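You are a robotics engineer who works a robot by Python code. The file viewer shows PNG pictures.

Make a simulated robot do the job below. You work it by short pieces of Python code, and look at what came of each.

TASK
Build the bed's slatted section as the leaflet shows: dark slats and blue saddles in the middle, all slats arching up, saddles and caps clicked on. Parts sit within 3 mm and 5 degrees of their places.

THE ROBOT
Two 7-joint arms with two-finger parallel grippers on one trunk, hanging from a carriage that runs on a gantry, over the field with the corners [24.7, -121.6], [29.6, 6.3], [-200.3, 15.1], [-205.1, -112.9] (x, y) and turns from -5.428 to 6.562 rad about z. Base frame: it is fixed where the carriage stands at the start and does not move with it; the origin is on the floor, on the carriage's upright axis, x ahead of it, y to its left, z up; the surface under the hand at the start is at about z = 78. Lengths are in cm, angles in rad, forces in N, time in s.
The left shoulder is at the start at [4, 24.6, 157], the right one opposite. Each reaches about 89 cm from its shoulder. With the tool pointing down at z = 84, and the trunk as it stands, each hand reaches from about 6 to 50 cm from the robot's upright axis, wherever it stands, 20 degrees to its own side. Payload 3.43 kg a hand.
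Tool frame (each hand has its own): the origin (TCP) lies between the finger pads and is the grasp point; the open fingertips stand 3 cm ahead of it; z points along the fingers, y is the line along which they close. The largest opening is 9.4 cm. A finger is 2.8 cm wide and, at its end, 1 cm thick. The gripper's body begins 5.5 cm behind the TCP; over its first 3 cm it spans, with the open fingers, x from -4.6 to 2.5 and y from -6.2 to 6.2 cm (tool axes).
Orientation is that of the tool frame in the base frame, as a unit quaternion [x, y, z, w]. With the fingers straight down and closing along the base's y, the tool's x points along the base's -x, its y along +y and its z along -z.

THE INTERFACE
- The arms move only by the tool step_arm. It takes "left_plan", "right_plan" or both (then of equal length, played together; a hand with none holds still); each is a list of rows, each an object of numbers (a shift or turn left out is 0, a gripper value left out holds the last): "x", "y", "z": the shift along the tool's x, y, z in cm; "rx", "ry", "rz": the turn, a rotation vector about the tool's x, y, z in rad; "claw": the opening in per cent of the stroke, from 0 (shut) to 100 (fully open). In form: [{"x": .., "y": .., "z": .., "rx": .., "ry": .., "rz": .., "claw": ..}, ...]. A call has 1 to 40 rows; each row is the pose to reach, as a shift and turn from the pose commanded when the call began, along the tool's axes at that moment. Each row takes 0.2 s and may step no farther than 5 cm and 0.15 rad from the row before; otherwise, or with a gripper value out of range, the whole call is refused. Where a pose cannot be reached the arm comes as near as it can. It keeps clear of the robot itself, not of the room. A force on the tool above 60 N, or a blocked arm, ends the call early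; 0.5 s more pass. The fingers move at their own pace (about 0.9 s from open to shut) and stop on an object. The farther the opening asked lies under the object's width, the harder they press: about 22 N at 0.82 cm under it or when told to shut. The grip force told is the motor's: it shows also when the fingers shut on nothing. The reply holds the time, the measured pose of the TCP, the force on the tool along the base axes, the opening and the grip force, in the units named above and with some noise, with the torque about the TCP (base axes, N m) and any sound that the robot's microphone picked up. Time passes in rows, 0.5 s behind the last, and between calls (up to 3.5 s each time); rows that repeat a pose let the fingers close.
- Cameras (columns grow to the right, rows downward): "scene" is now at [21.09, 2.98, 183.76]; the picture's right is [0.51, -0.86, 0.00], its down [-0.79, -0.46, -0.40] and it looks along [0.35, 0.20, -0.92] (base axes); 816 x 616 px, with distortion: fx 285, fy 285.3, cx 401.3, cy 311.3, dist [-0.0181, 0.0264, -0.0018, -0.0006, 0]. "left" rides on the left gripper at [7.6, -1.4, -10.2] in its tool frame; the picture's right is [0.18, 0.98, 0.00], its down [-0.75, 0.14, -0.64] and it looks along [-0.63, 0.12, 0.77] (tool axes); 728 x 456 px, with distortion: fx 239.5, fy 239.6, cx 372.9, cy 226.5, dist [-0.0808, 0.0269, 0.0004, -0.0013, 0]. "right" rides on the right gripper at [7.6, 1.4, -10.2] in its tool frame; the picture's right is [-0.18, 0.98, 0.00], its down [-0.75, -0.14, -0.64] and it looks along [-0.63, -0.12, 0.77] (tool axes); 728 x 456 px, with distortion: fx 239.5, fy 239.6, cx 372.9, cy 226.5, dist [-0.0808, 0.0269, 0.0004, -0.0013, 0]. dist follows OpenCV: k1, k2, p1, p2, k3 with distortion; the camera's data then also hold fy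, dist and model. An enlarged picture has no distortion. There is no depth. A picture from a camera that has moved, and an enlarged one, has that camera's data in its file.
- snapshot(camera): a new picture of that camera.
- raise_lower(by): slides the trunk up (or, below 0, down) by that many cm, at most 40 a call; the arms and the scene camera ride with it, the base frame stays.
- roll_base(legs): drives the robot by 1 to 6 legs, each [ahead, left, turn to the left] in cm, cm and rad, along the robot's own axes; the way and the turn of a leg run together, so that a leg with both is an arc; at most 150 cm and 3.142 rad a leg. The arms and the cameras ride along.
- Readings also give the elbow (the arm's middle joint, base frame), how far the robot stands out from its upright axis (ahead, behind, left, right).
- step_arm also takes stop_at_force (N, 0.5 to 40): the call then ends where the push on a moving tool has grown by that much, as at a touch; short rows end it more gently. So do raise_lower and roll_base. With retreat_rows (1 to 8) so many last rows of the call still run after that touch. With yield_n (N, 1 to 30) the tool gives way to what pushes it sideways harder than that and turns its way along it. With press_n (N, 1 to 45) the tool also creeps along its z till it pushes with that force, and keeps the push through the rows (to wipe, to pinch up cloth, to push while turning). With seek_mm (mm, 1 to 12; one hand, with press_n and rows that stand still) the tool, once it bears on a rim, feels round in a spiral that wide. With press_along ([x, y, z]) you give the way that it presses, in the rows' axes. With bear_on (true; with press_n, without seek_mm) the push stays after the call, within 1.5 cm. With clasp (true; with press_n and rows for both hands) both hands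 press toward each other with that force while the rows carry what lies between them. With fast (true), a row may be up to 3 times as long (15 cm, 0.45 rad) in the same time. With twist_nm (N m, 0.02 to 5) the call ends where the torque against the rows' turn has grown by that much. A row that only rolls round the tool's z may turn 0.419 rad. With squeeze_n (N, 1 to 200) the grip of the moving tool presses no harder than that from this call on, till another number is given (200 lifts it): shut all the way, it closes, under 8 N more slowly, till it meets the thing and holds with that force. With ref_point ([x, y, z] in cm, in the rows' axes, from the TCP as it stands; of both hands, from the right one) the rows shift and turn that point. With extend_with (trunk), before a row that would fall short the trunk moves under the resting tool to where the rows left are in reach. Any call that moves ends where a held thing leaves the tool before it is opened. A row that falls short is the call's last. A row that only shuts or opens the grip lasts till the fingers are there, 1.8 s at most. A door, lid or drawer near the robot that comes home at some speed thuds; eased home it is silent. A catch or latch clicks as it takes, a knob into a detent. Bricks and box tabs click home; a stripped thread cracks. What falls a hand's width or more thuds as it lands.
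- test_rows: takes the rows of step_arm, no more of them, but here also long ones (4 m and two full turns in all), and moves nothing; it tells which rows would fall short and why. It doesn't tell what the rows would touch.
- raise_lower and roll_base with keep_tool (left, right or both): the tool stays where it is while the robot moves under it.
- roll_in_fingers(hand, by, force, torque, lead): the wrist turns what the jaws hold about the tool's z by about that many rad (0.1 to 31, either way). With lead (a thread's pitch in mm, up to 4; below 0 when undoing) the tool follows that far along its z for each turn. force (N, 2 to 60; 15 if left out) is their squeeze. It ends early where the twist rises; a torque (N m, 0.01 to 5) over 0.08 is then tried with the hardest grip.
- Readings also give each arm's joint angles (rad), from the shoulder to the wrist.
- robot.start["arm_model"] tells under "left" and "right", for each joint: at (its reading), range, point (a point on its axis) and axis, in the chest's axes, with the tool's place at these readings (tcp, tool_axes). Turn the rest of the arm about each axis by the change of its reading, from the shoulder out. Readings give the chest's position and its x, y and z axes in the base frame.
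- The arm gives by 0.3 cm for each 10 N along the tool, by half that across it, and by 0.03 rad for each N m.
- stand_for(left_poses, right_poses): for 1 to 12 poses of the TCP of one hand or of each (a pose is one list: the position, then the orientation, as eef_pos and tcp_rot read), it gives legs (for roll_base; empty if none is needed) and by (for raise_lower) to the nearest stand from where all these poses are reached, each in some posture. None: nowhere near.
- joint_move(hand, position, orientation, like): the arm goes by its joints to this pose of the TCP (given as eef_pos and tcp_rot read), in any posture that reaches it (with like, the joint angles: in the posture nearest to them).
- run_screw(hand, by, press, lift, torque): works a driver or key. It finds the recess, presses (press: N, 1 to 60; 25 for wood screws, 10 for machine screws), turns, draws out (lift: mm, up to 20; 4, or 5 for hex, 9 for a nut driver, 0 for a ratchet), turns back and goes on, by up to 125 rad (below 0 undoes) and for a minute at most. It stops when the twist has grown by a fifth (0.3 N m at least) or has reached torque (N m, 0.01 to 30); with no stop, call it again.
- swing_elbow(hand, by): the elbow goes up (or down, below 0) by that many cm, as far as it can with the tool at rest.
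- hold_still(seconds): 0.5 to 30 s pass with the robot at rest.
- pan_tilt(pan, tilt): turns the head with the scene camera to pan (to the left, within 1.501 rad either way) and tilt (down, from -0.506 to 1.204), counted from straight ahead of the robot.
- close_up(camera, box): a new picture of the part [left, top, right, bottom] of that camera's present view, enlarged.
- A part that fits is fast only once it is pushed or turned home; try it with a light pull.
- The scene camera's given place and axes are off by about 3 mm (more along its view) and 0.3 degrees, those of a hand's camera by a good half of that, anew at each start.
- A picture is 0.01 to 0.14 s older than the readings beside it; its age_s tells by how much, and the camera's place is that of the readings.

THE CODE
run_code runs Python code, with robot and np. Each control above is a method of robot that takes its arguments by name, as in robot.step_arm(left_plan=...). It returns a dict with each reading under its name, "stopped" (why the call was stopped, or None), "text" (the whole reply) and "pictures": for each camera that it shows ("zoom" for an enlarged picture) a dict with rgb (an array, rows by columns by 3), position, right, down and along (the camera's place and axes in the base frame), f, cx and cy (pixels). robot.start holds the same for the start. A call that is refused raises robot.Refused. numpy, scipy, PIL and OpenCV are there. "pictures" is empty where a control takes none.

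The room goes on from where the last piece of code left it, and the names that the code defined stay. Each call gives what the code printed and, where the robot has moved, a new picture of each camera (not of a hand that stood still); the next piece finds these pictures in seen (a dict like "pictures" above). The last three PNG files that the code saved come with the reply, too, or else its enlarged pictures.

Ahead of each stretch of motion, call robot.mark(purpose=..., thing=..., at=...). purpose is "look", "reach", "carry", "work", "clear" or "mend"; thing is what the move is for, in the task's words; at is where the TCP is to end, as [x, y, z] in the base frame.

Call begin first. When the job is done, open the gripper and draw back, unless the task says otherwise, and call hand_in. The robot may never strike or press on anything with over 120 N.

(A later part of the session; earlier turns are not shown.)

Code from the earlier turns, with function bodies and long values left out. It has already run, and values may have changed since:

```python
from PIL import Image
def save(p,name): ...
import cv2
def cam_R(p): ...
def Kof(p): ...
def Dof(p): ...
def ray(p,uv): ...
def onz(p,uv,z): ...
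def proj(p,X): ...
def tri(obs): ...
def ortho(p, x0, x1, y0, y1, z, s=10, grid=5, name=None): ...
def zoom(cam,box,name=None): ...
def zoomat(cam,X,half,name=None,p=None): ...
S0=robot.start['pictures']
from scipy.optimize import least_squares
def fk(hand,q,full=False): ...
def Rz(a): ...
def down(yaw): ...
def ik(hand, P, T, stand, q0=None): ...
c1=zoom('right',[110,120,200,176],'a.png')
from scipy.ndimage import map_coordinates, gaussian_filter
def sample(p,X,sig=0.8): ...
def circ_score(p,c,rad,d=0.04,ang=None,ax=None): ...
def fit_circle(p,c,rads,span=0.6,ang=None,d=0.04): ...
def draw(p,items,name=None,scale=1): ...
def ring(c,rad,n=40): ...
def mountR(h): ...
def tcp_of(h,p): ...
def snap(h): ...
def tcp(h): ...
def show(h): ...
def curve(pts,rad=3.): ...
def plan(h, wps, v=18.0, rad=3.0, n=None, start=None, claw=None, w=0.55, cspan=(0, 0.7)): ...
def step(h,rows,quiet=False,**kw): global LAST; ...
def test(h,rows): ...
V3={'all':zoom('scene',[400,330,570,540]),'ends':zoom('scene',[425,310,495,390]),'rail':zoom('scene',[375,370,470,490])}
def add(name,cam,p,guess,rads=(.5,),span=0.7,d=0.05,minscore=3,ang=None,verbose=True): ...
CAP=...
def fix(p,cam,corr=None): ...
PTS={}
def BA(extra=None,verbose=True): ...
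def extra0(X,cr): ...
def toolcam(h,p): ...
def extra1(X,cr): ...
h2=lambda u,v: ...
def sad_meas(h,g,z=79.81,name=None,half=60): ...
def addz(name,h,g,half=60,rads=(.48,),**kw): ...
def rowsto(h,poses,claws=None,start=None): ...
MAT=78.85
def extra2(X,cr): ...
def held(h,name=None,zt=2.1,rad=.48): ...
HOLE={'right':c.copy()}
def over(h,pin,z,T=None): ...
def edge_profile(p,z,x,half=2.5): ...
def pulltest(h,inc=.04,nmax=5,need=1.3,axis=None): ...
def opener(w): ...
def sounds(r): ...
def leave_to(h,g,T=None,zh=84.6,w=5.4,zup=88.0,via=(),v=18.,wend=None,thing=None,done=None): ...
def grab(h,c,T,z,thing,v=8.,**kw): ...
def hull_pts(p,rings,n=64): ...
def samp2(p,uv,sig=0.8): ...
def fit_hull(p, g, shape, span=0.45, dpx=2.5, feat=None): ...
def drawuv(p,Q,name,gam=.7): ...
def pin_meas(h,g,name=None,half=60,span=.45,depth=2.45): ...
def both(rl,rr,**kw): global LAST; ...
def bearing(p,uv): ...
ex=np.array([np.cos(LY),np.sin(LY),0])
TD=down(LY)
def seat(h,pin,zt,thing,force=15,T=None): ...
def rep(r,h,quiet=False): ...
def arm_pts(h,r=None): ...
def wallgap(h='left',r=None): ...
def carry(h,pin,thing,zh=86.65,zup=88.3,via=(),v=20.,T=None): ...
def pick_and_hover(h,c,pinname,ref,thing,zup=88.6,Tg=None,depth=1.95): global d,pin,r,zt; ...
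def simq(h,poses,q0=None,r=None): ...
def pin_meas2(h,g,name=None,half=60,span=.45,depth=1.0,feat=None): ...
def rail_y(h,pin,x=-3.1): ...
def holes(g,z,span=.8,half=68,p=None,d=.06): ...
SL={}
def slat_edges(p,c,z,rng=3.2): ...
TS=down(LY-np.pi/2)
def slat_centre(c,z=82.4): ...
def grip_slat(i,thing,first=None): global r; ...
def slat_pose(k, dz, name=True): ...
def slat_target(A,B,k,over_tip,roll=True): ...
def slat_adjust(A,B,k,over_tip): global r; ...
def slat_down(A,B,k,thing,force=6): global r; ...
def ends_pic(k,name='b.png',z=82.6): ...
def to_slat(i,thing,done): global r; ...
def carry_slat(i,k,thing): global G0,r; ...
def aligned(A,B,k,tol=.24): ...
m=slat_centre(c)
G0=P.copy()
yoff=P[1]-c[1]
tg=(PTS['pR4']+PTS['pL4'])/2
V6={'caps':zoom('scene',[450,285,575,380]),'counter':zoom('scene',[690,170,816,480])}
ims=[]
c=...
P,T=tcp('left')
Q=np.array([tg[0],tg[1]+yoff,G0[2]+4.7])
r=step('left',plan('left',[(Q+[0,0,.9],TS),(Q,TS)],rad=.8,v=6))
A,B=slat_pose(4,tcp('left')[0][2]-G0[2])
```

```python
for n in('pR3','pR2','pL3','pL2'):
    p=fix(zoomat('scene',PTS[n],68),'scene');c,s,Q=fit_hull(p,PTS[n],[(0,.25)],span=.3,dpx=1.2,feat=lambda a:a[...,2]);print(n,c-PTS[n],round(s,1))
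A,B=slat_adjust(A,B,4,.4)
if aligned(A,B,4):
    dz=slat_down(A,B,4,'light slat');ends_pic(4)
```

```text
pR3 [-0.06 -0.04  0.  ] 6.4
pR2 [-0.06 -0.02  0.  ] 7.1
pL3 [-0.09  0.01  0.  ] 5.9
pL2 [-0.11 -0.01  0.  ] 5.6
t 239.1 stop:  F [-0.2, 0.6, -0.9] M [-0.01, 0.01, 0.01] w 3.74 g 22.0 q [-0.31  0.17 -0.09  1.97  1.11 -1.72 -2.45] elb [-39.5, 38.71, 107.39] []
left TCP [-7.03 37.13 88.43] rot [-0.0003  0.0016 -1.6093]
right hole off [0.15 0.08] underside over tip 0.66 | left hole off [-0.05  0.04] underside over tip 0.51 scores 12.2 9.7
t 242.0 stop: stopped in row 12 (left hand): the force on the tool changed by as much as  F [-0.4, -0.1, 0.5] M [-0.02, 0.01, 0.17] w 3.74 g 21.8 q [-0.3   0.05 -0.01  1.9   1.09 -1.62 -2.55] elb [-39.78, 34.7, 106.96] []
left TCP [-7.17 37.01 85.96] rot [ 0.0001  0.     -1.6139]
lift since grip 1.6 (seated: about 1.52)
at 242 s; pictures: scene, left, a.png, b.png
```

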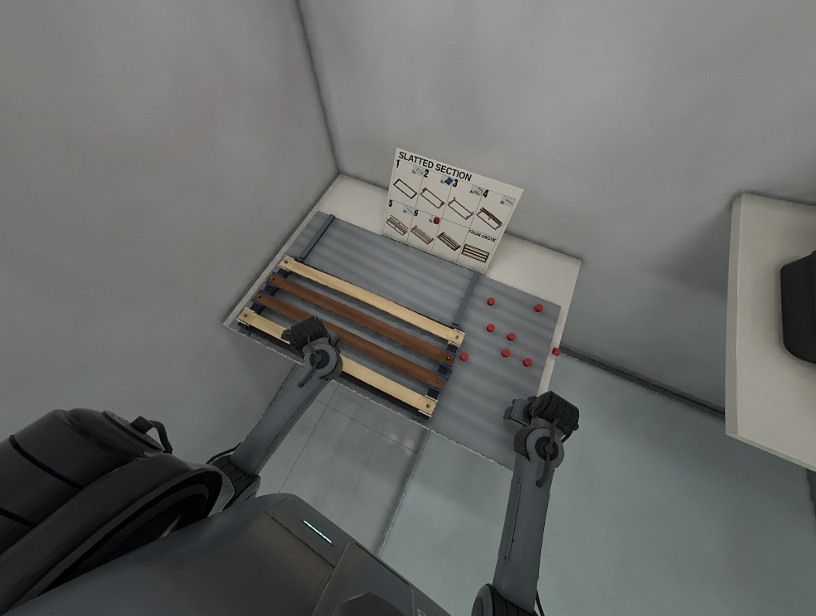

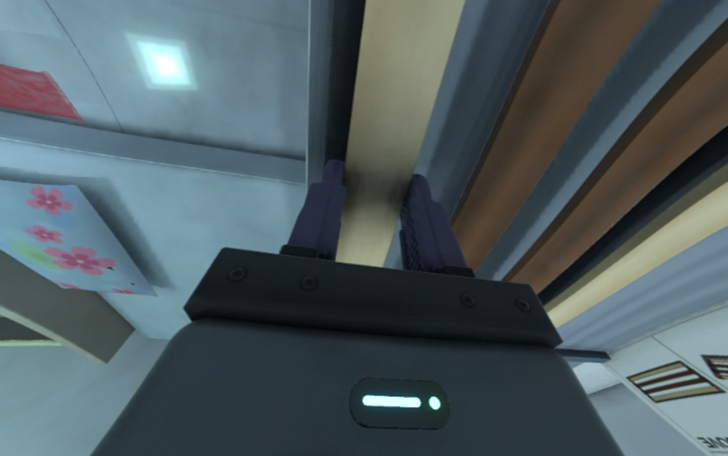

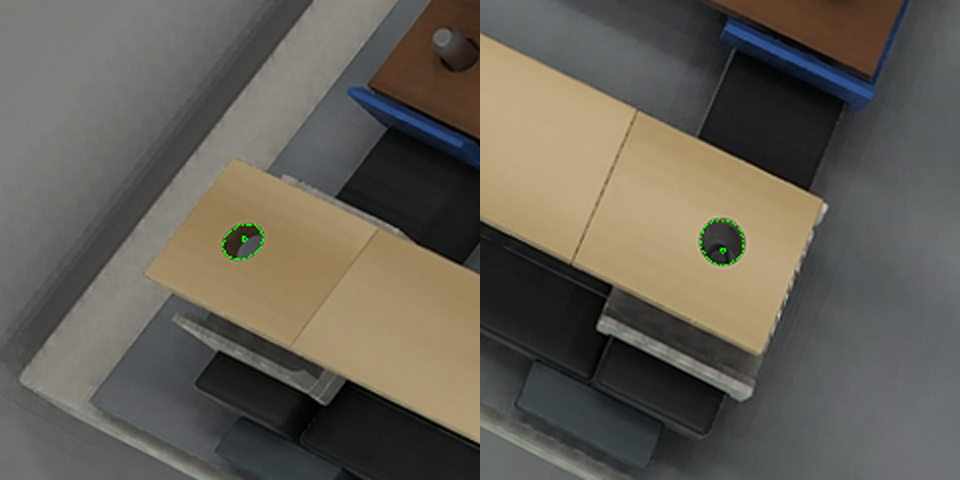

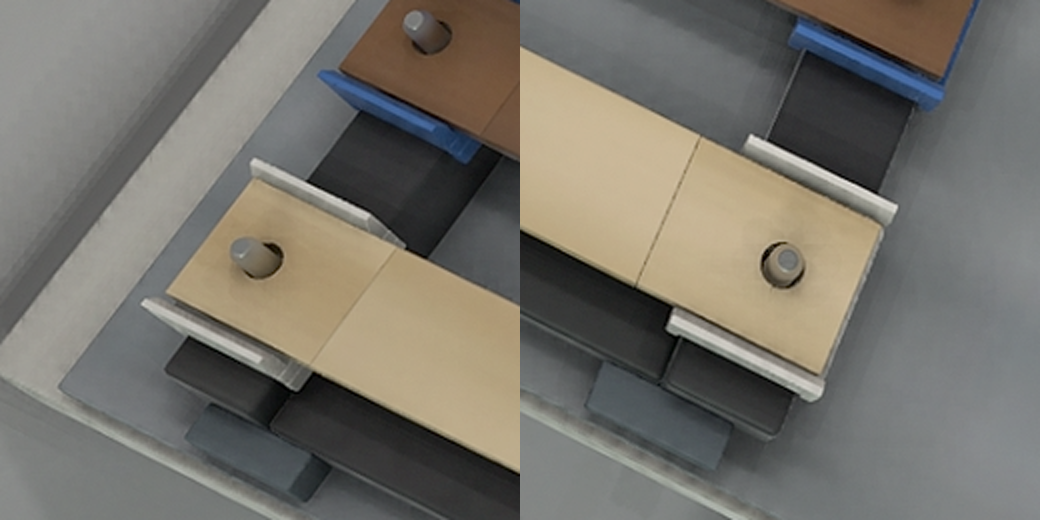

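```python
red=lambda a:a[...,0]-(a[...,1]+a[...,2])/2
CSH=[(0,1.15),(1.45,1.15),(1.58,1.02)]
def cap_meas(cam,g,name=None,half=None,span=.6,z=MAT,p=None):
    if p is None: p=fix(zoomat(cam,[g[0],g[1],z+.8],half or(68 if cam=='scene' else 60)),cam)
    c,s,Q=fit_hull(p,[g[0],g[1],z],CSH,span,feat=red,dpx=2)
    if name:drawuv(p,Q,name)
    return c,s
CAPS={}
for k,g in CAP.items():
    c,s=cap_meas('scene',np.array(g)+[.15,.2]);CAPS[k]=c;print(k,c,round(s,1))
lc=fix(zoomat('scene',[23,-26.3,79.7],68,'a.png'),'scene')
save(V6['counter'],'b.png')
Image.fromarray(S0['scene']['rgb'].astype('uint8')).crop((580,340,816,616)).resize((708,828),Image.BICUBIC).save('c.png')
```

```text
c1 [10.04 -0.07 78.85] 7.7
c2 [22.66 -5.06 78.85] 8.2
c3 [ 22.4  -12.05  78.85] 7.9
c4 [ 16.39 -11.82  78.85] 8.0
c5 [ 16.13 -18.82  78.85] 7.7
c6 [31.96 -2.42 78.85] 8.1
c7 [ 36.06 -17.99  78.85] 7.6
at 242 s; pictures: a.png, b.png, c.png
```

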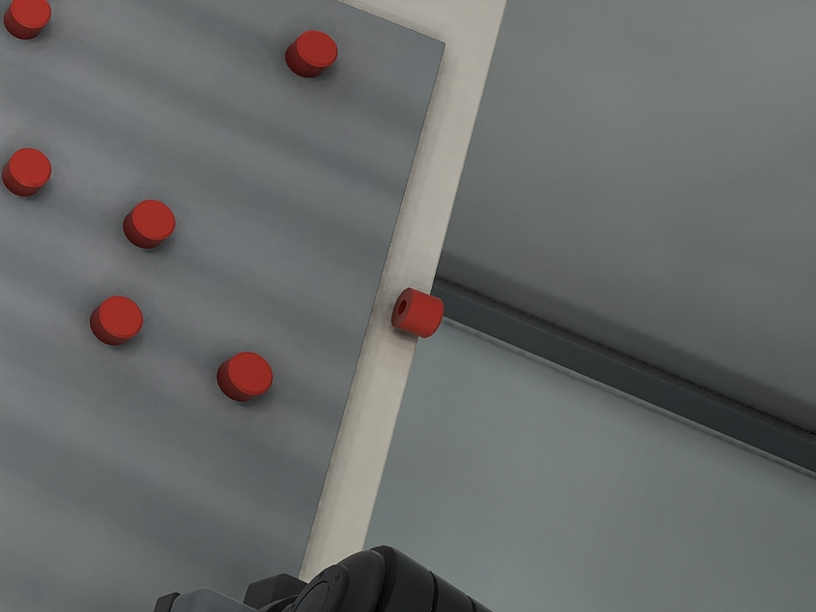

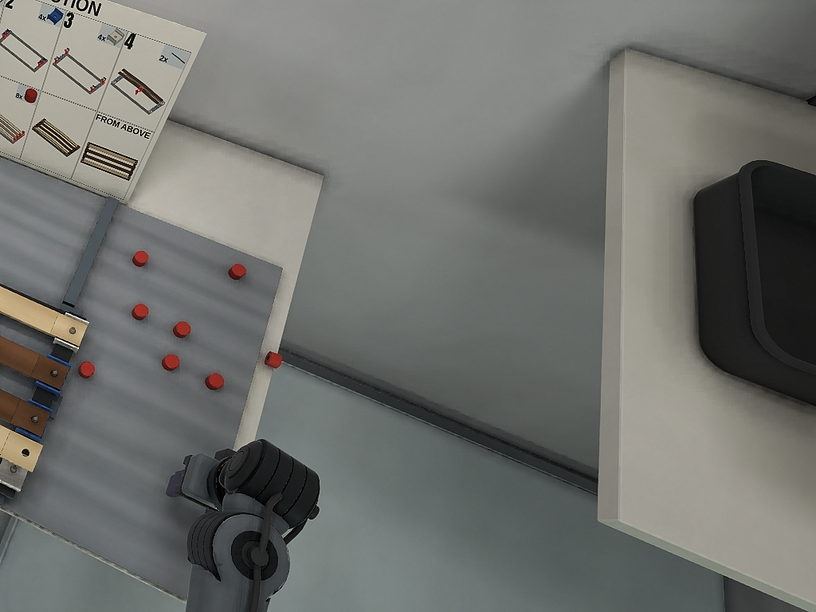

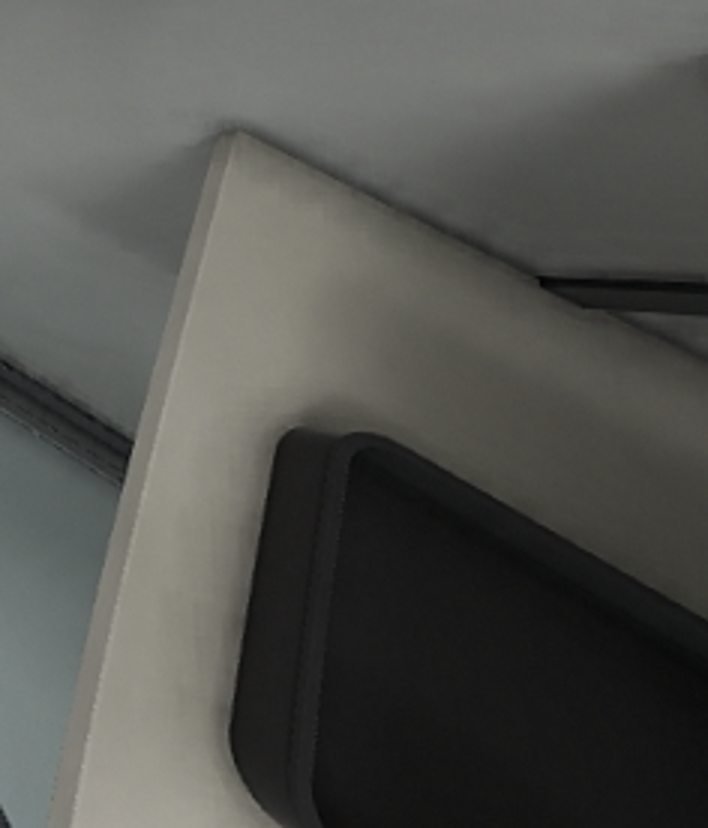

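```python
pc_=fix(V6['counter'],'scene')
X,res=tri([(pc_,(625,49)),(fix(S0['scene'],'scene'),(659,383.3))]);print('counter far corner',X,res,'near',onz(pc_,(618,519),X[2]))
def cyl_rings(c,ax,n=48):
    ax=ax/np.linalg.norm(ax);u=np.cross(ax,[0,0,1.]);u/=np.linalg.norm(u);v=np.cross(ax,u);a=np.linspace(0,2*np.pi,n,endpoint=False)
    return np.vstack([c+ax*h+rr*(np.cos(a)[:,None]*u+np.sin(a)[:,None]*v) for h,rr in((.79,1.15),(-.66,1.15),(-.79,1.02))])
def red_contour(p,g):
    im=red(gaussian_filter(np.asarray(p['rgb']).astype(float),(1,1,0)));m=(im>22).astype('uint8')
    cs,_=cv2.findContours(m,cv2.RETR_EXTERNAL,cv2.CHAIN_APPROX_NONE);u=proj(p,g)[0]
    cs=[c for c in cs if len(c)>40];c=min(cs,key=lambda c:np.linalg.norm(c[:,0].mean(0)-u));return c[:,0].astype(float)
def fit_lying(views,x0):
    Cs=[red_contour(p,x0[:3])[::4] for p in views]
    def f(x):
        o=[]
        for p,C in zip(views,Cs):
            H=cv2.convexHull(proj(p,cyl_rings(x[:3],Rz(x[3])@np.array([0,1.,0]))).astype('float32'))
            sc=np.linalg.norm(x[:3]-p['position'])/p['f']
            o+=[cv2.pointPolygonTest(H,(float(u),float(v)),True)*sc/np.sqrt(len(C)) for u,v in C]
        return np.array(o)
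    s=least_squares(f,x0,diff_step=None,x_scale=.1,jac=lambda x:np.stack([(f(x+e*.01)-f(x-e*.01))/.02 for e in np.eye(4)],1),loss='soft_l1',f_scale=.005)
    print('lying cap',np.round(s.x,3),'rms',np.sqrt((s.fun**2).sum()/len(views)).round(3));return s.x
LC=fit_lying([fix(c1,'right'),lc],np.array([23.2,-26.2,79.7,-.04]))
LC2=fit_lying([fix(V3['all'],'scene'),lc,fix(c1,'right')],LC)
for z in(78.55,): print('table edge',onz(lc,(432,292),z),onz(lc,(415,340),z),'mat edge',onz(lc,(374,305),MAT))
CAPS['c8']=LC2[:3]
TG=[('left',(*CAPS[k][:2],82.2),0) for k in('c1','c2','c4','c3','c6')]+[('left',(16.5,68.2,86),0),('left',(-6,69,86),0),('left',(-6,69,90),0)]+[('right',(*CAPS[k][:2],82.2),0) for k in('c7','c6','c5')]+[('right',(-8.4,5,86),0),('right',(14,4.3,86),0)]
for st in[(-22,8,-.12,140.2),(-18,8,-.2,140.2),(-16,7.8,-.3,140.2),(-14,7.7,-.2,140.2),(-12,7.7,-.35,140.2)]:
    o=[ik(h,P,down(yaw),st) for h,P,yaw in TG]
    print(st,' '.join('%.2f'%(x[2]) if x[1]<.1 else 'E%.1f'%x[1] for x in o))
```

```text
counter far corner [ 62.18 -43.86 114.78] [0. 0.] near [  4.01 -41.6  114.78]
lying cap [ 23.41 -26.74  79.17   0.02] rms 0.035
lying cap [ 23.41 -26.73  79.18   0.02] rms 0.041
table edge [ 25.17 -27.46  78.55] [ 22.12 -27.13  78.55] mat edge [ 23.04 -24.59  78.85]
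(-22, 8, -0.12, 140.2) 0.38 0.19 0.07 E0.8 0.05 0.46 0.38 0.27 0.40 0.30 0.45 0.43 0.38
(-18, 8, -0.2, 140.2) 0.45 0.28 0.17 0.12 0.28 0.42 0.36 0.27 0.43 0.30 0.44 0.44 0.39
(-16, 7.8, -0.3, 140.2) 0.49 0.34 0.25 0.23 0.38 0.41 0.38 0.27 0.35 0.23 0.45 0.44 0.39
(-14, 7.7, -0.2, 140.2) 0.49 0.30 0.20 0.16 0.32 0.40 0.36 0.27 0.50 0.35 0.45 0.45 0.38
(-12, 7.7, -0.35, 140.2) 0.50 0.38 0.29 0.27 0.39 0.40 0.39 0.27 0.39 0.26 0.46 0.45 0.38
at 242 s; pictures: none, as the robot has not moved
```

```python
P,T=tcp('left');robot.mark(purpose='clear',thing='light slat',at=list(P+[0,0,5]))
r=robot.step_arm(left_plan=opener(4.8));print(r['left_width'],sounds(r))
P,T=tcp('left')
r=step('left',plan('left',[(P+[0,0,3.2],T),(P+[1.5,0,5],down(-1.35))],rad=1,v=10,claw=(4.8,4.0),cspan=(.6,1)))
robot.mark(purpose='reach',thing='cap',at=[16.8,-25.5,86])
r=robot.roll_base(legs=[[23.7,4.0,-0.177]]);LAST=r;print(r['stopped'],r['chest position'],r['chest axes'],sounds(r));show('left');show('right')
ends_pic(4)
```

```text
4.76 []
t 245.1 stop:  F [0.8, 0.4, 0.3] M [-0.01, 0.04, 0.01] w 3.99 g 0.0 q [-0.27  0.3  -0.18  2.    1.15 -1.83 -2.11] elb [-37.56, 42.3, 108.36] []
left TCP [-5.74 36.93 90.84] rot [-0.0031  0.0026 -1.3536]
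None [-16.12, 7.2, 140.21] [[0.956, -0.2935, -0.0002], [0.2935, 0.956, 0.0], [0.0001, -0.0001, 1.0]] []
left TCP [22.69 29.43 90.9 ] rot [-0.0021  0.0018 -1.528 ]
right TCP [ 16.6  -25.92  85.95] rot [-0.0004  0.0007 -0.213 ]
at 247 s; pictures: scene, right, left, b.png
```

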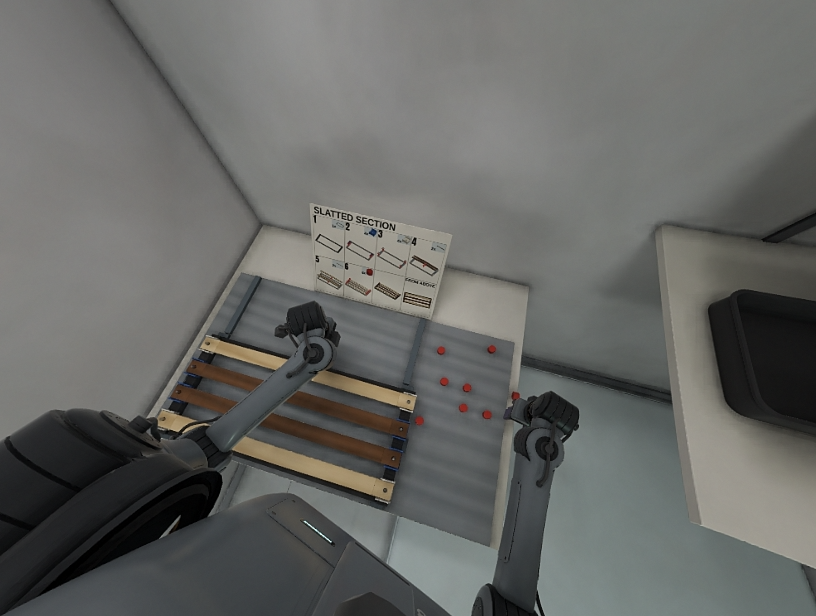

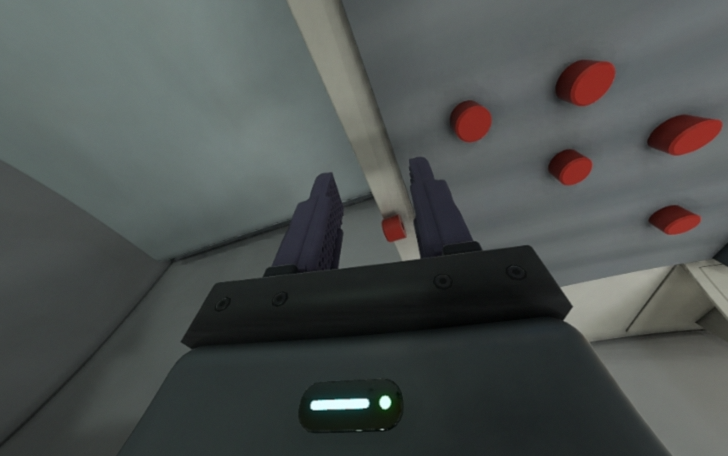

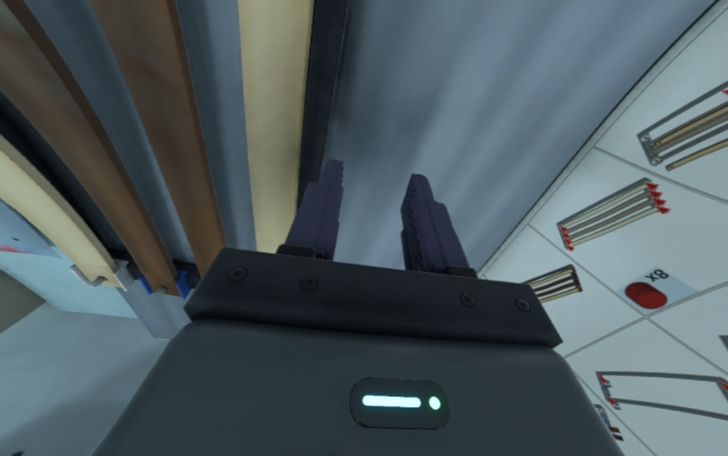

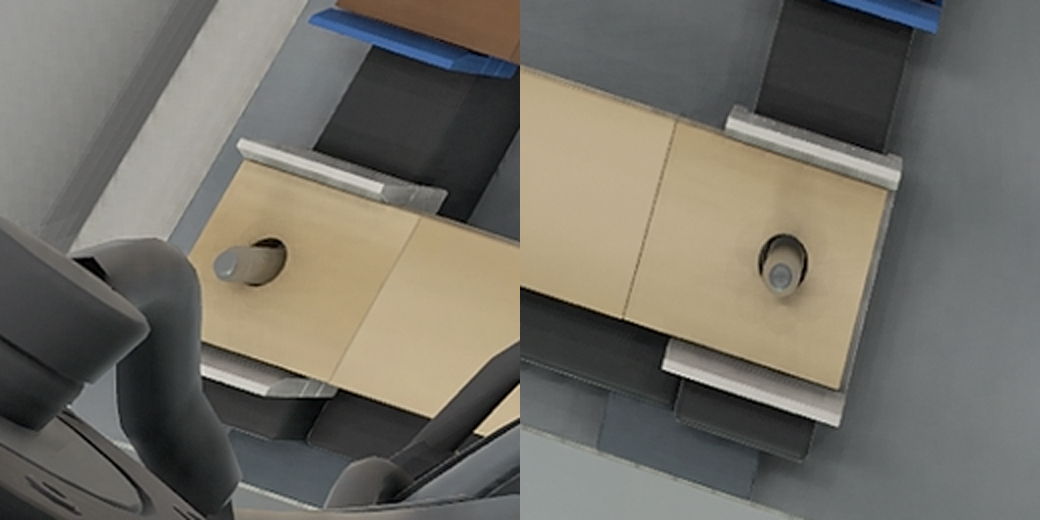

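```python
l3=fix(zoomat('right',CAPS['c8'],60),'right')
LC3=fit_lying([l3,lc,fix(c1,'right')],LC2)
g=CAPS['c5'];robot.mark(purpose='reach',thing='cap',at=[g[0],g[1],82.25])
r=step('right',plan('right',[((g[0],g[1],86),TD),((g[0],g[1],84.4),TD)],rad=1.2,v=14,claw=(4.4,4.0)))
c,s=cap_meas('right',g,'a.png');print(c,s,c-g)
def held_cap(h,zb,name=None):
    p0=zoom(h,[313,140,433,216]);q=fix(p0,h);P,T=tcp_of(h,p0)
    t=dict(q);t['position']=T.T@(q['position']-P);t['right'],t['down'],t['along']=(T.T@cam_R(q)).T
    c,s,Q=fit_hull(t,[0,0,zb],[(-a,b) for a,b in CSH],.6,feat=red,dpx=3)
    if name:drawuv(t,Q,name)
    return c,s
def pick_cap(h,c,T):
    global r,zb
    r=grab(h,c,T,82.27,'cap')
    P,_=tcp(h);zb=P[2]-MAT
    c,s=held_cap(h,zb,'b.png');print('cap in tool',c,s);HOLE[h]=c
    assert 2.05<r[h+'_width']<2.45 and abs(c[0])<.45 and abs(c[1])<.2
if np.linalg.norm(c-g)<.4: pick_cap('right',c,TD)
```

```text
lying cap [ 23.41 -26.73  79.21   0.03] rms 0.042
t 248.9 stop:  F [0.4, -1.3, 0.3] M [-0.01, 0.02, 0.02] w 4.05 g 0.0 q [-0.1   0.04 -0.32  1.69  0.21 -1.58 -0.15] elb [-20.06, -17.73, 106.19] []
right TCP [ 16.1  -18.69  84.54] rot [-0.0054 -0.0004 -0.0357]
[ 16.23 -18.82  78.85] 4.484982498442799 [0.1 0.  0. ]
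t 250.7 stop:  F [-0.2, -1.0, 0.7] M [-0.04, -0.05, -0.02] w 2.24 g 21.8 q [-0.09  0.01 -0.28  1.61  0.2  -1.52 -0.16] elb [-19.56, -16.87, 106.33] []
right TCP [ 16.18 -18.91  82.08] rot [ 0.0047  0.0025 -0.0447]
cap in tool [0.07 0.01 3.23] 3.2453285172738675
at 251 s; pictures: scene, right, a.png, b.png
```

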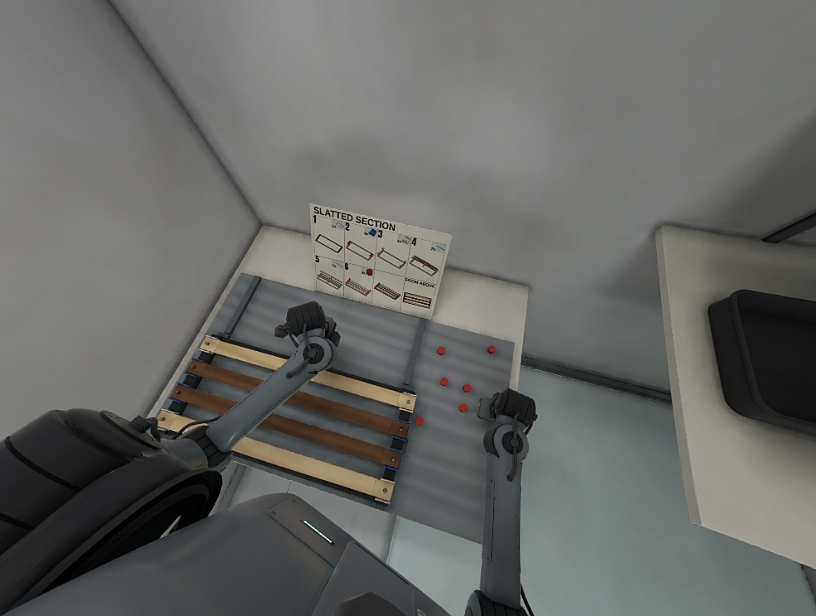

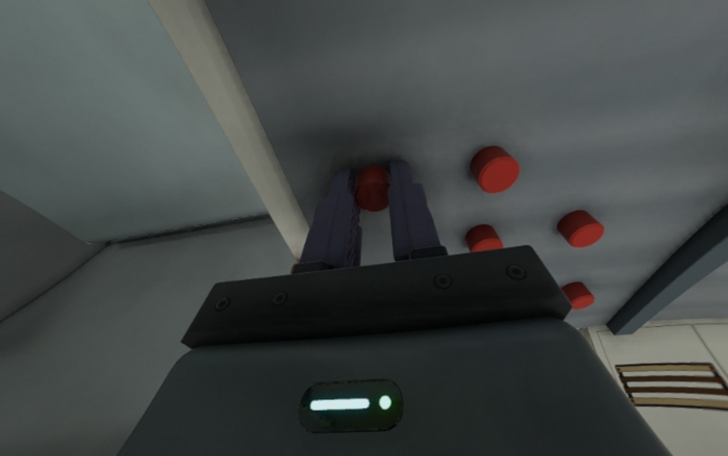

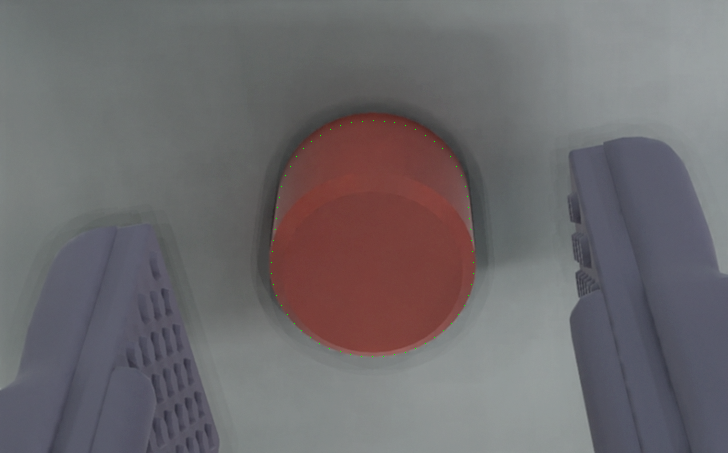

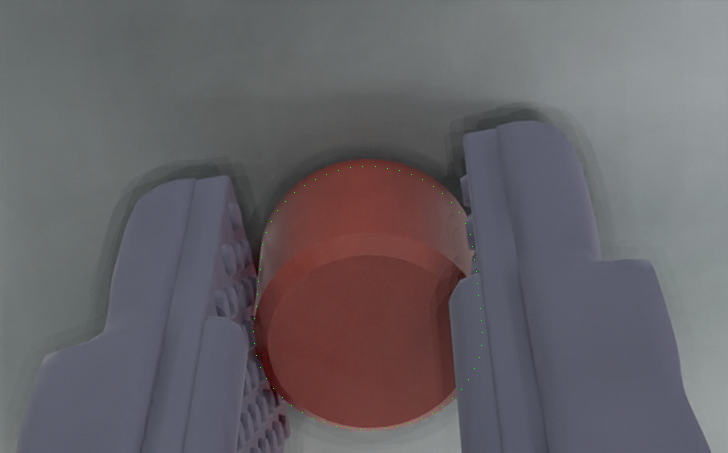

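```python
for H in(1.65,1.7,1.75,1.8):
    CSH=[(0,1.15),(H-.14,1.15),(H,1.01)];print(H,held_cap('right',zb))
CSH=[(0,1.15),(1.61,1.15),(1.75,1.01)]
c,s=held_cap('right',zb,'b.png');HOLE['right']=c
SLT=82.6
def carry_cap(h,pin,T):
    global r
    P,T0=tcp(h);zh=83.75+zb+2.7
    robot.mark(purpose='carry',thing='cap',at=list(over(h,pin,SLT+zb,T)))
    rows=plan(h,[((P[0],P[1],zh+.6),T0),(over(h,pin,zh+.8,T),T),(over(h,pin,zh,T),T)],rad=[3.5,.8],v=20,start=(P,T0))
    t=robot.test_rows(**{h+'_plan':rows});assert 'every row is in reach' in t['text'],t['text']
    r=step(h,rows)
def pin_view(h,pin,name='a.png'):
    p=fix(zoomat(h,np.array(pin)-[0,0,.5],45),h)
    c,s,Q=fit_hull(p,pin,[(0,.24),(-.4,.40),(-1.15,.40)],.4)
    drawuv(p,np.vstack([Q,proj(p,ring(c,.24))]),name);print('pin seen off by',c-pin,round(s,1));return c,p
pin=PTS['pR2'];carry_cap('right',pin,TD);print(held_cap('right',zb))
c,p=pin_view('right',pin)
```

```text
1.65 (array([0.13, 0.03, 3.23]), np.float64(3.9386241981238768))
1.7 (array([0.14, 0.04, 3.23]), np.float64(4.263049938406565))
1.75 (array([0.16, 0.05, 3.23]), np.float64(4.1283299530155935))
1.8 (array([0.18, 0.06, 3.23]), np.float64(3.682841691669566))
t 253.6 stop:  F [0.5, -0.6, 0.0] M [0.02, 0.05, -0.01] w 2.24 g 22.3 q [-0.03  0.14 -1.09  1.86  0.28 -1.73  0.56] elb [-19.63, -19.86, 106.3] []
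right TCP [ 6.8   4.59 89.67] rot [ 0.0009 -0.0001 -0.0365]
(array([0.16, 0.06, 3.23]), np.float64(4.329536983978061))
pin seen off by [ 0.11 -0.01  0.  ] 6.5
at 254 s; pictures: scene, right, b.png, a.png
```

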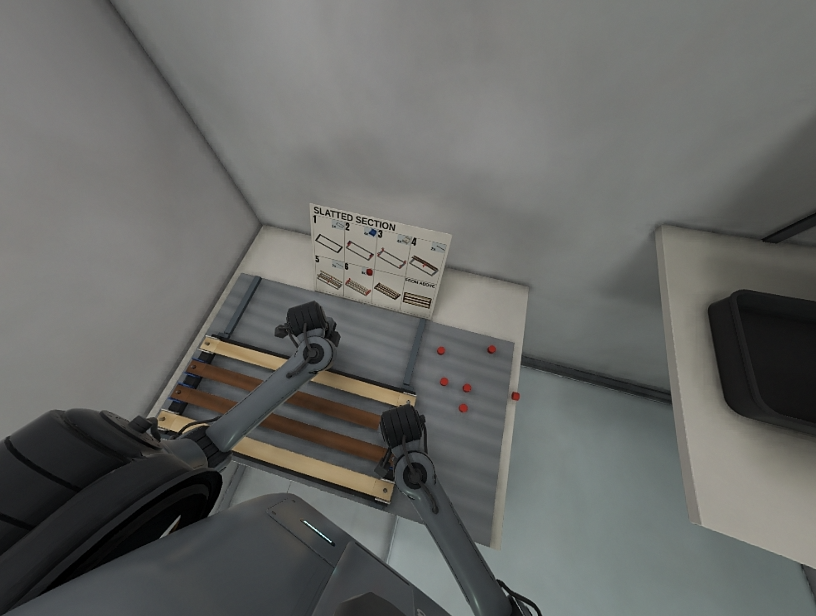

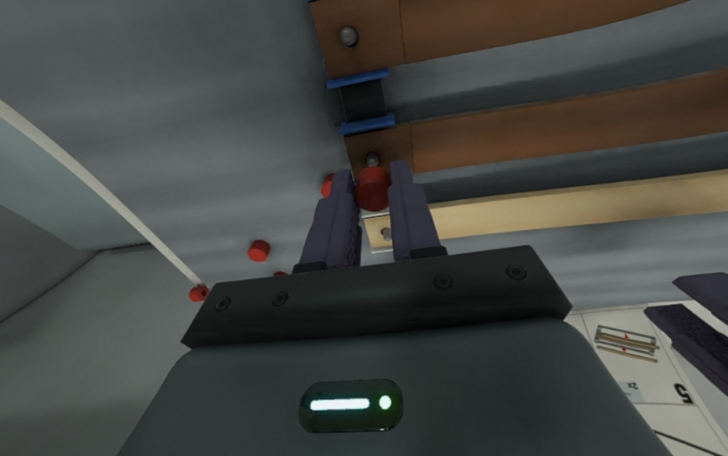

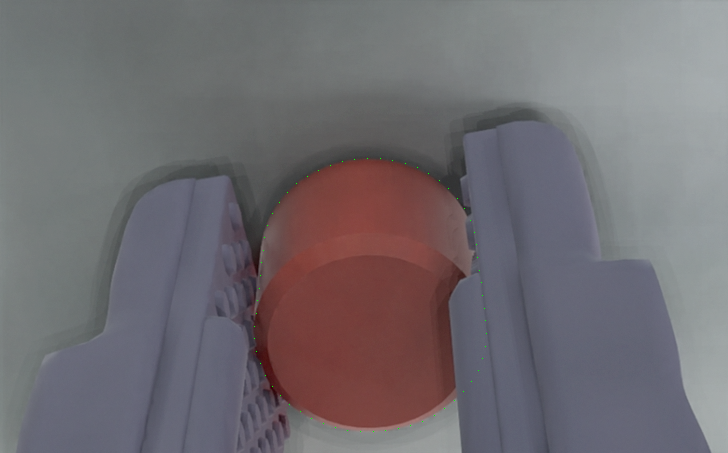

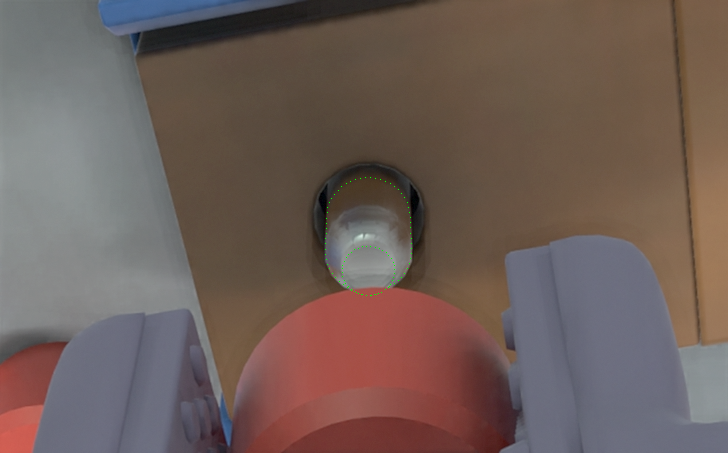

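```python
CSH=[(0,1.15),(1.57,1.15),(1.71,1.01)];HOLE['right']=np.array([.14,.02,zb])
def seat_cap(h,pin,T,force=18):
    global r
    P,T0=tcp(h);ze=83.75+zb;zs_=SLT+zb
    robot.mark(purpose='work',thing='cap',at=list(over(h,pin,zs_,T)))
    zs=list(np.linspace(P[2]-.35,ze+.35,5))+[ze+.05,ze-.2,ze-.45,ze-.72,zs_+.2]+list(np.arange(zs_+.03,zs_-1.1,-.15))
    r=step(h,rowsto(h,[(over(h,pin,z,T),T) for z in zs],start=(P,T0)),stop_at_force=force)
    print('cap bottom at',round(tcp(h)[0][2]-zb,2))
    return any('snap' in x or 'click' in x for x in sounds(r))
ok=seat_cap('right',pin+(c-pin)*.8,TD) and pulltest('right',inc=.04);print(ok)
print(held_cap('right',zb,'b.png'))
```

```text
t 257.8 stop: stopped in row 18 (right hand): the force on the tool changed by as much as F [-0.3, -0.2, 0.2] M [-0.02, 0.01, 0.0] w 2.24 g 22.5 q [-0.06  0.13 -1.07  1.76  0.28 -1.62  0.53] elb [-20.74, -18.87, 106.17] ['heard: snap']
right TCP [ 6.57  4.43 85.65] rot [ 0.001   0.0005 -0.0376]
cap bottom at 82.42
  pull 1 [0.14, 2.01, 0.31] [ 6.57  4.42 85.65] []
  pull 2 [1.94, 1.67, -3.16] [ 6.55  4.42 85.66] []
True
(array([ 0.  , -0.03,  3.23]), np.float64(4.036399116367715))
at 259 s; pictures: scene, right, b.png
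```

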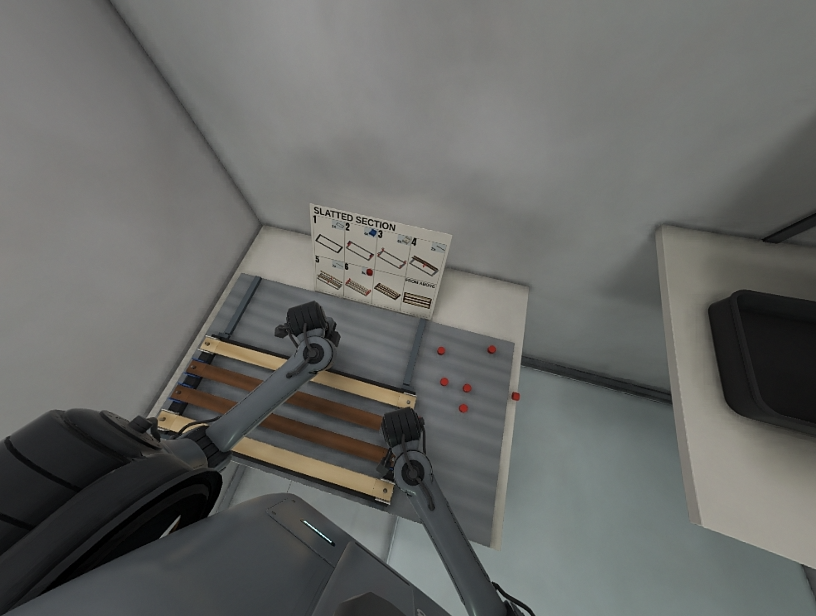

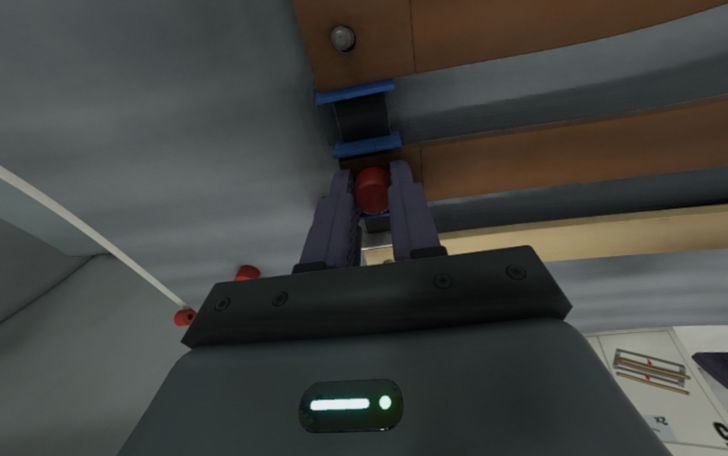

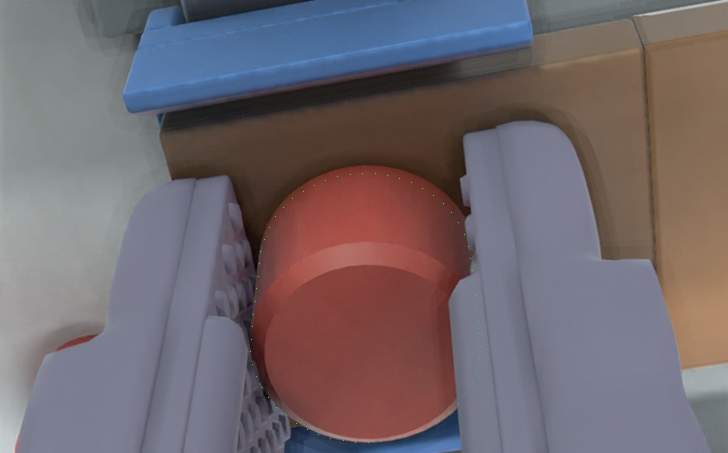

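```python
def pick_cap(h,c,T):
    global r,zb
    r=grab(h,c,T,82.4,'cap')
    P,_=tcp(h);zb=P[2]-MAT
    c,s=held_cap(h,zb,'b.png');print('cap in tool',c,s);HOLE[h]=c
    assert 2.05<r[h+'_width']<2.45 and abs(c[0])<.45 and abs(c[1])<.2
def next_cap_right(k,pinname):
    global r,pin,c
    g=CAPS[k]
    r=leave_to('right',g,thing='cap',done='cap',w=3.8,zup=89.2,zh=84.5,v=20)
    c,s=cap_meas('right',g);print(c,s,c-g);assert np.linalg.norm(c-g)<.4 and s>3
    pick_cap('right',c,TD)
    pin=PTS[pinname];carry_cap('right',pin,TD);print(held_cap('right',zb))
    c,p=pin_view('right',pin)
next_cap_right('c3','pR3')
```

```text
opened 3.82 []
t 262.9 stop:  F [-0.7, -0.5, -0.2] M [-0.01, -0.01, 0.01] w 3.82 g 0.0 q [ 0.09 -0.04 -0.45  1.47  0.13 -1.57  0.05] elb [-13.12, -16.52, 106.58] []
right TCP [ 22.61 -12.17  84.58] rot [ 0.0032  0.0016 -0.0353]
[ 22.4  -11.99  78.85] 5.635801107503066 [0.   0.06 0.  ]
t 264.5 stop:  F [0.0, -0.5, -0.2] M [-0.02, 0.02, 0.01] w 2.22 g 22.2 q [ 0.08 -0.04 -0.46  1.42  0.14 -1.51  0.07] elb [-13.44, -16.55, 107.05] []
right TCP [ 22.13 -12.02  82.55] rot [-0.0071  0.0002 -0.0447]
cap in tool [-0.27  0.02  3.7 ] 4.643923922396687
t 267.4 stop:  F [-0.2, -1.0, 0.4] M [0.01, -0.03, 0.0] w 2.22 g 22.3 q [-0.06  0.3  -1.27  2.02  0.23 -1.72  0.8 ] elb [-22.69, -24.07, 107.17] []
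right TCP [-1.27  4.7  89.92] rot [-0.0006 -0.0015 -0.038 ]
(array([-0.28,  0.02,  3.7 ]), np.float64(4.8947854631304))
pin seen off by [-0.17 -0.1   0.  ] 6.2
at 267 s; pictures: scene, right, b.png, a.png
```

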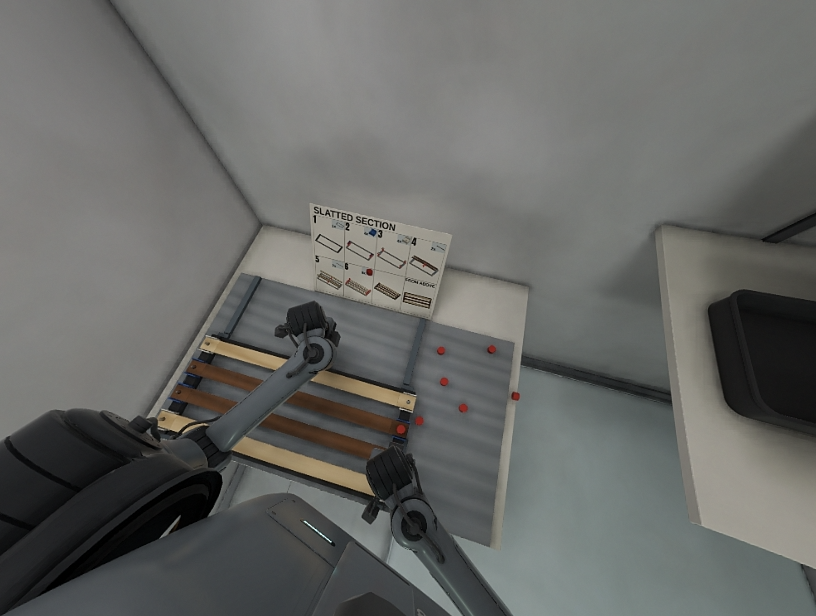

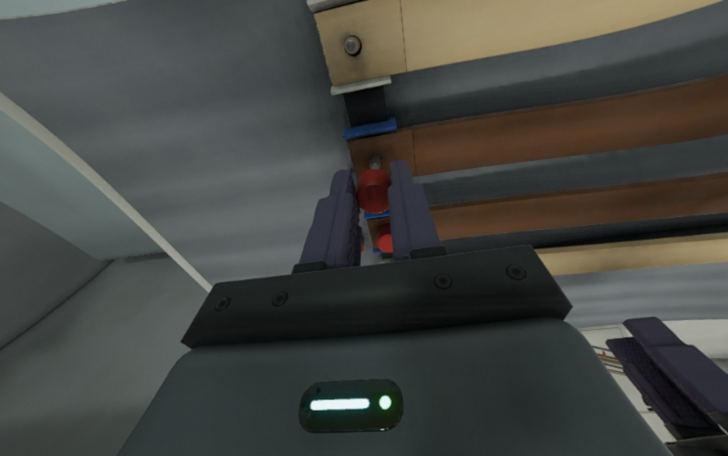

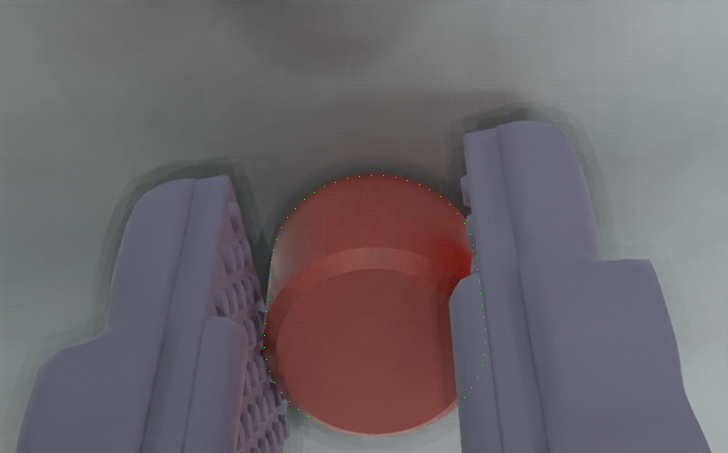

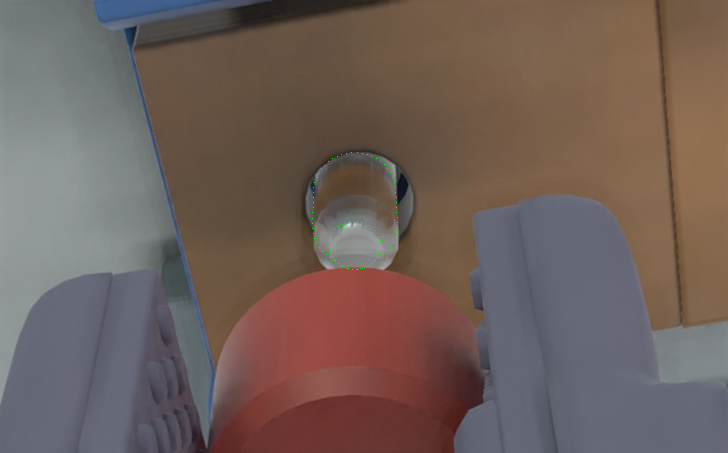

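```python
def pin_top(h,g,name=None):
    p=fix(zoomat(h,np.array(g)-[0,0,.5],45),h)
    c,s,Q=fit_hull(p,g,[(-.4,.40)],.4,feat=lambda a:a[...,2])
    if name:drawuv(p,np.vstack([Q,proj(p,ring(c,.24))]),name)
    return c-g,s
d2,s=pin_top('right',PTS['pR4'],'c.png');print(d2,s)
d=np.array([-.09,-.10,0])
if np.linalg.norm(d2-d)<.13:
    ok=seat_cap('right',pin+(d+d2)/2*.8,TD,force=15) and pulltest('right',inc=.04);print(ok)
    if ok: next_cap_right('c7','pR4')
```

```text
[-0.17 -0.11  0.  ] 5.438571114797604
t 271.3 stop: stopped in row 17 (right hand): the force on the tool changed by as much as F [0.9, -2.9, 0.7] M [-0.05, -0.01, -0.02] w 2.22 g 22.1 q [-0.08  0.29 -1.25  1.92  0.23 -1.61  0.78] elb [-23.22, -23.42, 106.81] ['heard: snap']
right TCP [-1.4   4.85 86.27] rot [-0.0025 -0.0007 -0.0361]
cap bottom at 82.57
  pull 1 [-1.04, -2.77, 0.09] [-1.39  4.86 86.28] []
  pull 2 [-1.31, -2.67, 0.3] [-1.39  4.86 86.28] []
  pull 3 [0.85, -2.49, -2.81] [-1.39  4.86 86.27] []
True
opened 3.82 []
t 278.3 stop:  F [0.7, 0.6, -0.1] M [-0.01, -0.02, 0.02] w 3.82 g 0.0 q [ 0.55 -0.16 -0.25  0.83  0.02 -1.39  0.01] elb [1.22, -17.74, 113.07] []
right TCP [ 36.16 -17.79  84.56] rot [ 0.     -0.0016 -0.0379]
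[ 36.   -17.88  78.85] 5.694525239676301 [-0.06  0.11  0.  ]
t 280.0 stop:  F [0.8, -0.3, 0.2] M [0.0, 0.03, 0.0] w 2.2 g 22.5 q [ 0.57 -0.16 -0.24  0.72  0.02 -1.31  0.01] elb [1.81, -17.57, 113.74] []
right TCP [ 35.96 -17.9   82.34] rot [ 0.0037  0.0004 -0.0371]
cap in tool [-0.1   0.01  3.49] 4.458493106419126
t 284.0 stop:  F [-0.1, 0.9, 0.8] M [0.01, 0.03, -0.01] w 2.2 g 22.0 q [-0.04  0.42 -1.45  2.11  0.1  -1.69  1.09] elb [-23.92, -28.0, 108.14] []
right TCP [-8.59  5.07 90.13] rot [-0.0019  0.0024 -0.0379]
(array([-0.13,  0.04,  3.49]), np.float64(4.112764227294361))
pin seen off by [-0.03 -0.02  0.  ] 7.3
at 284 s; pictures: scene, right, c.png, b.png, a.png
```

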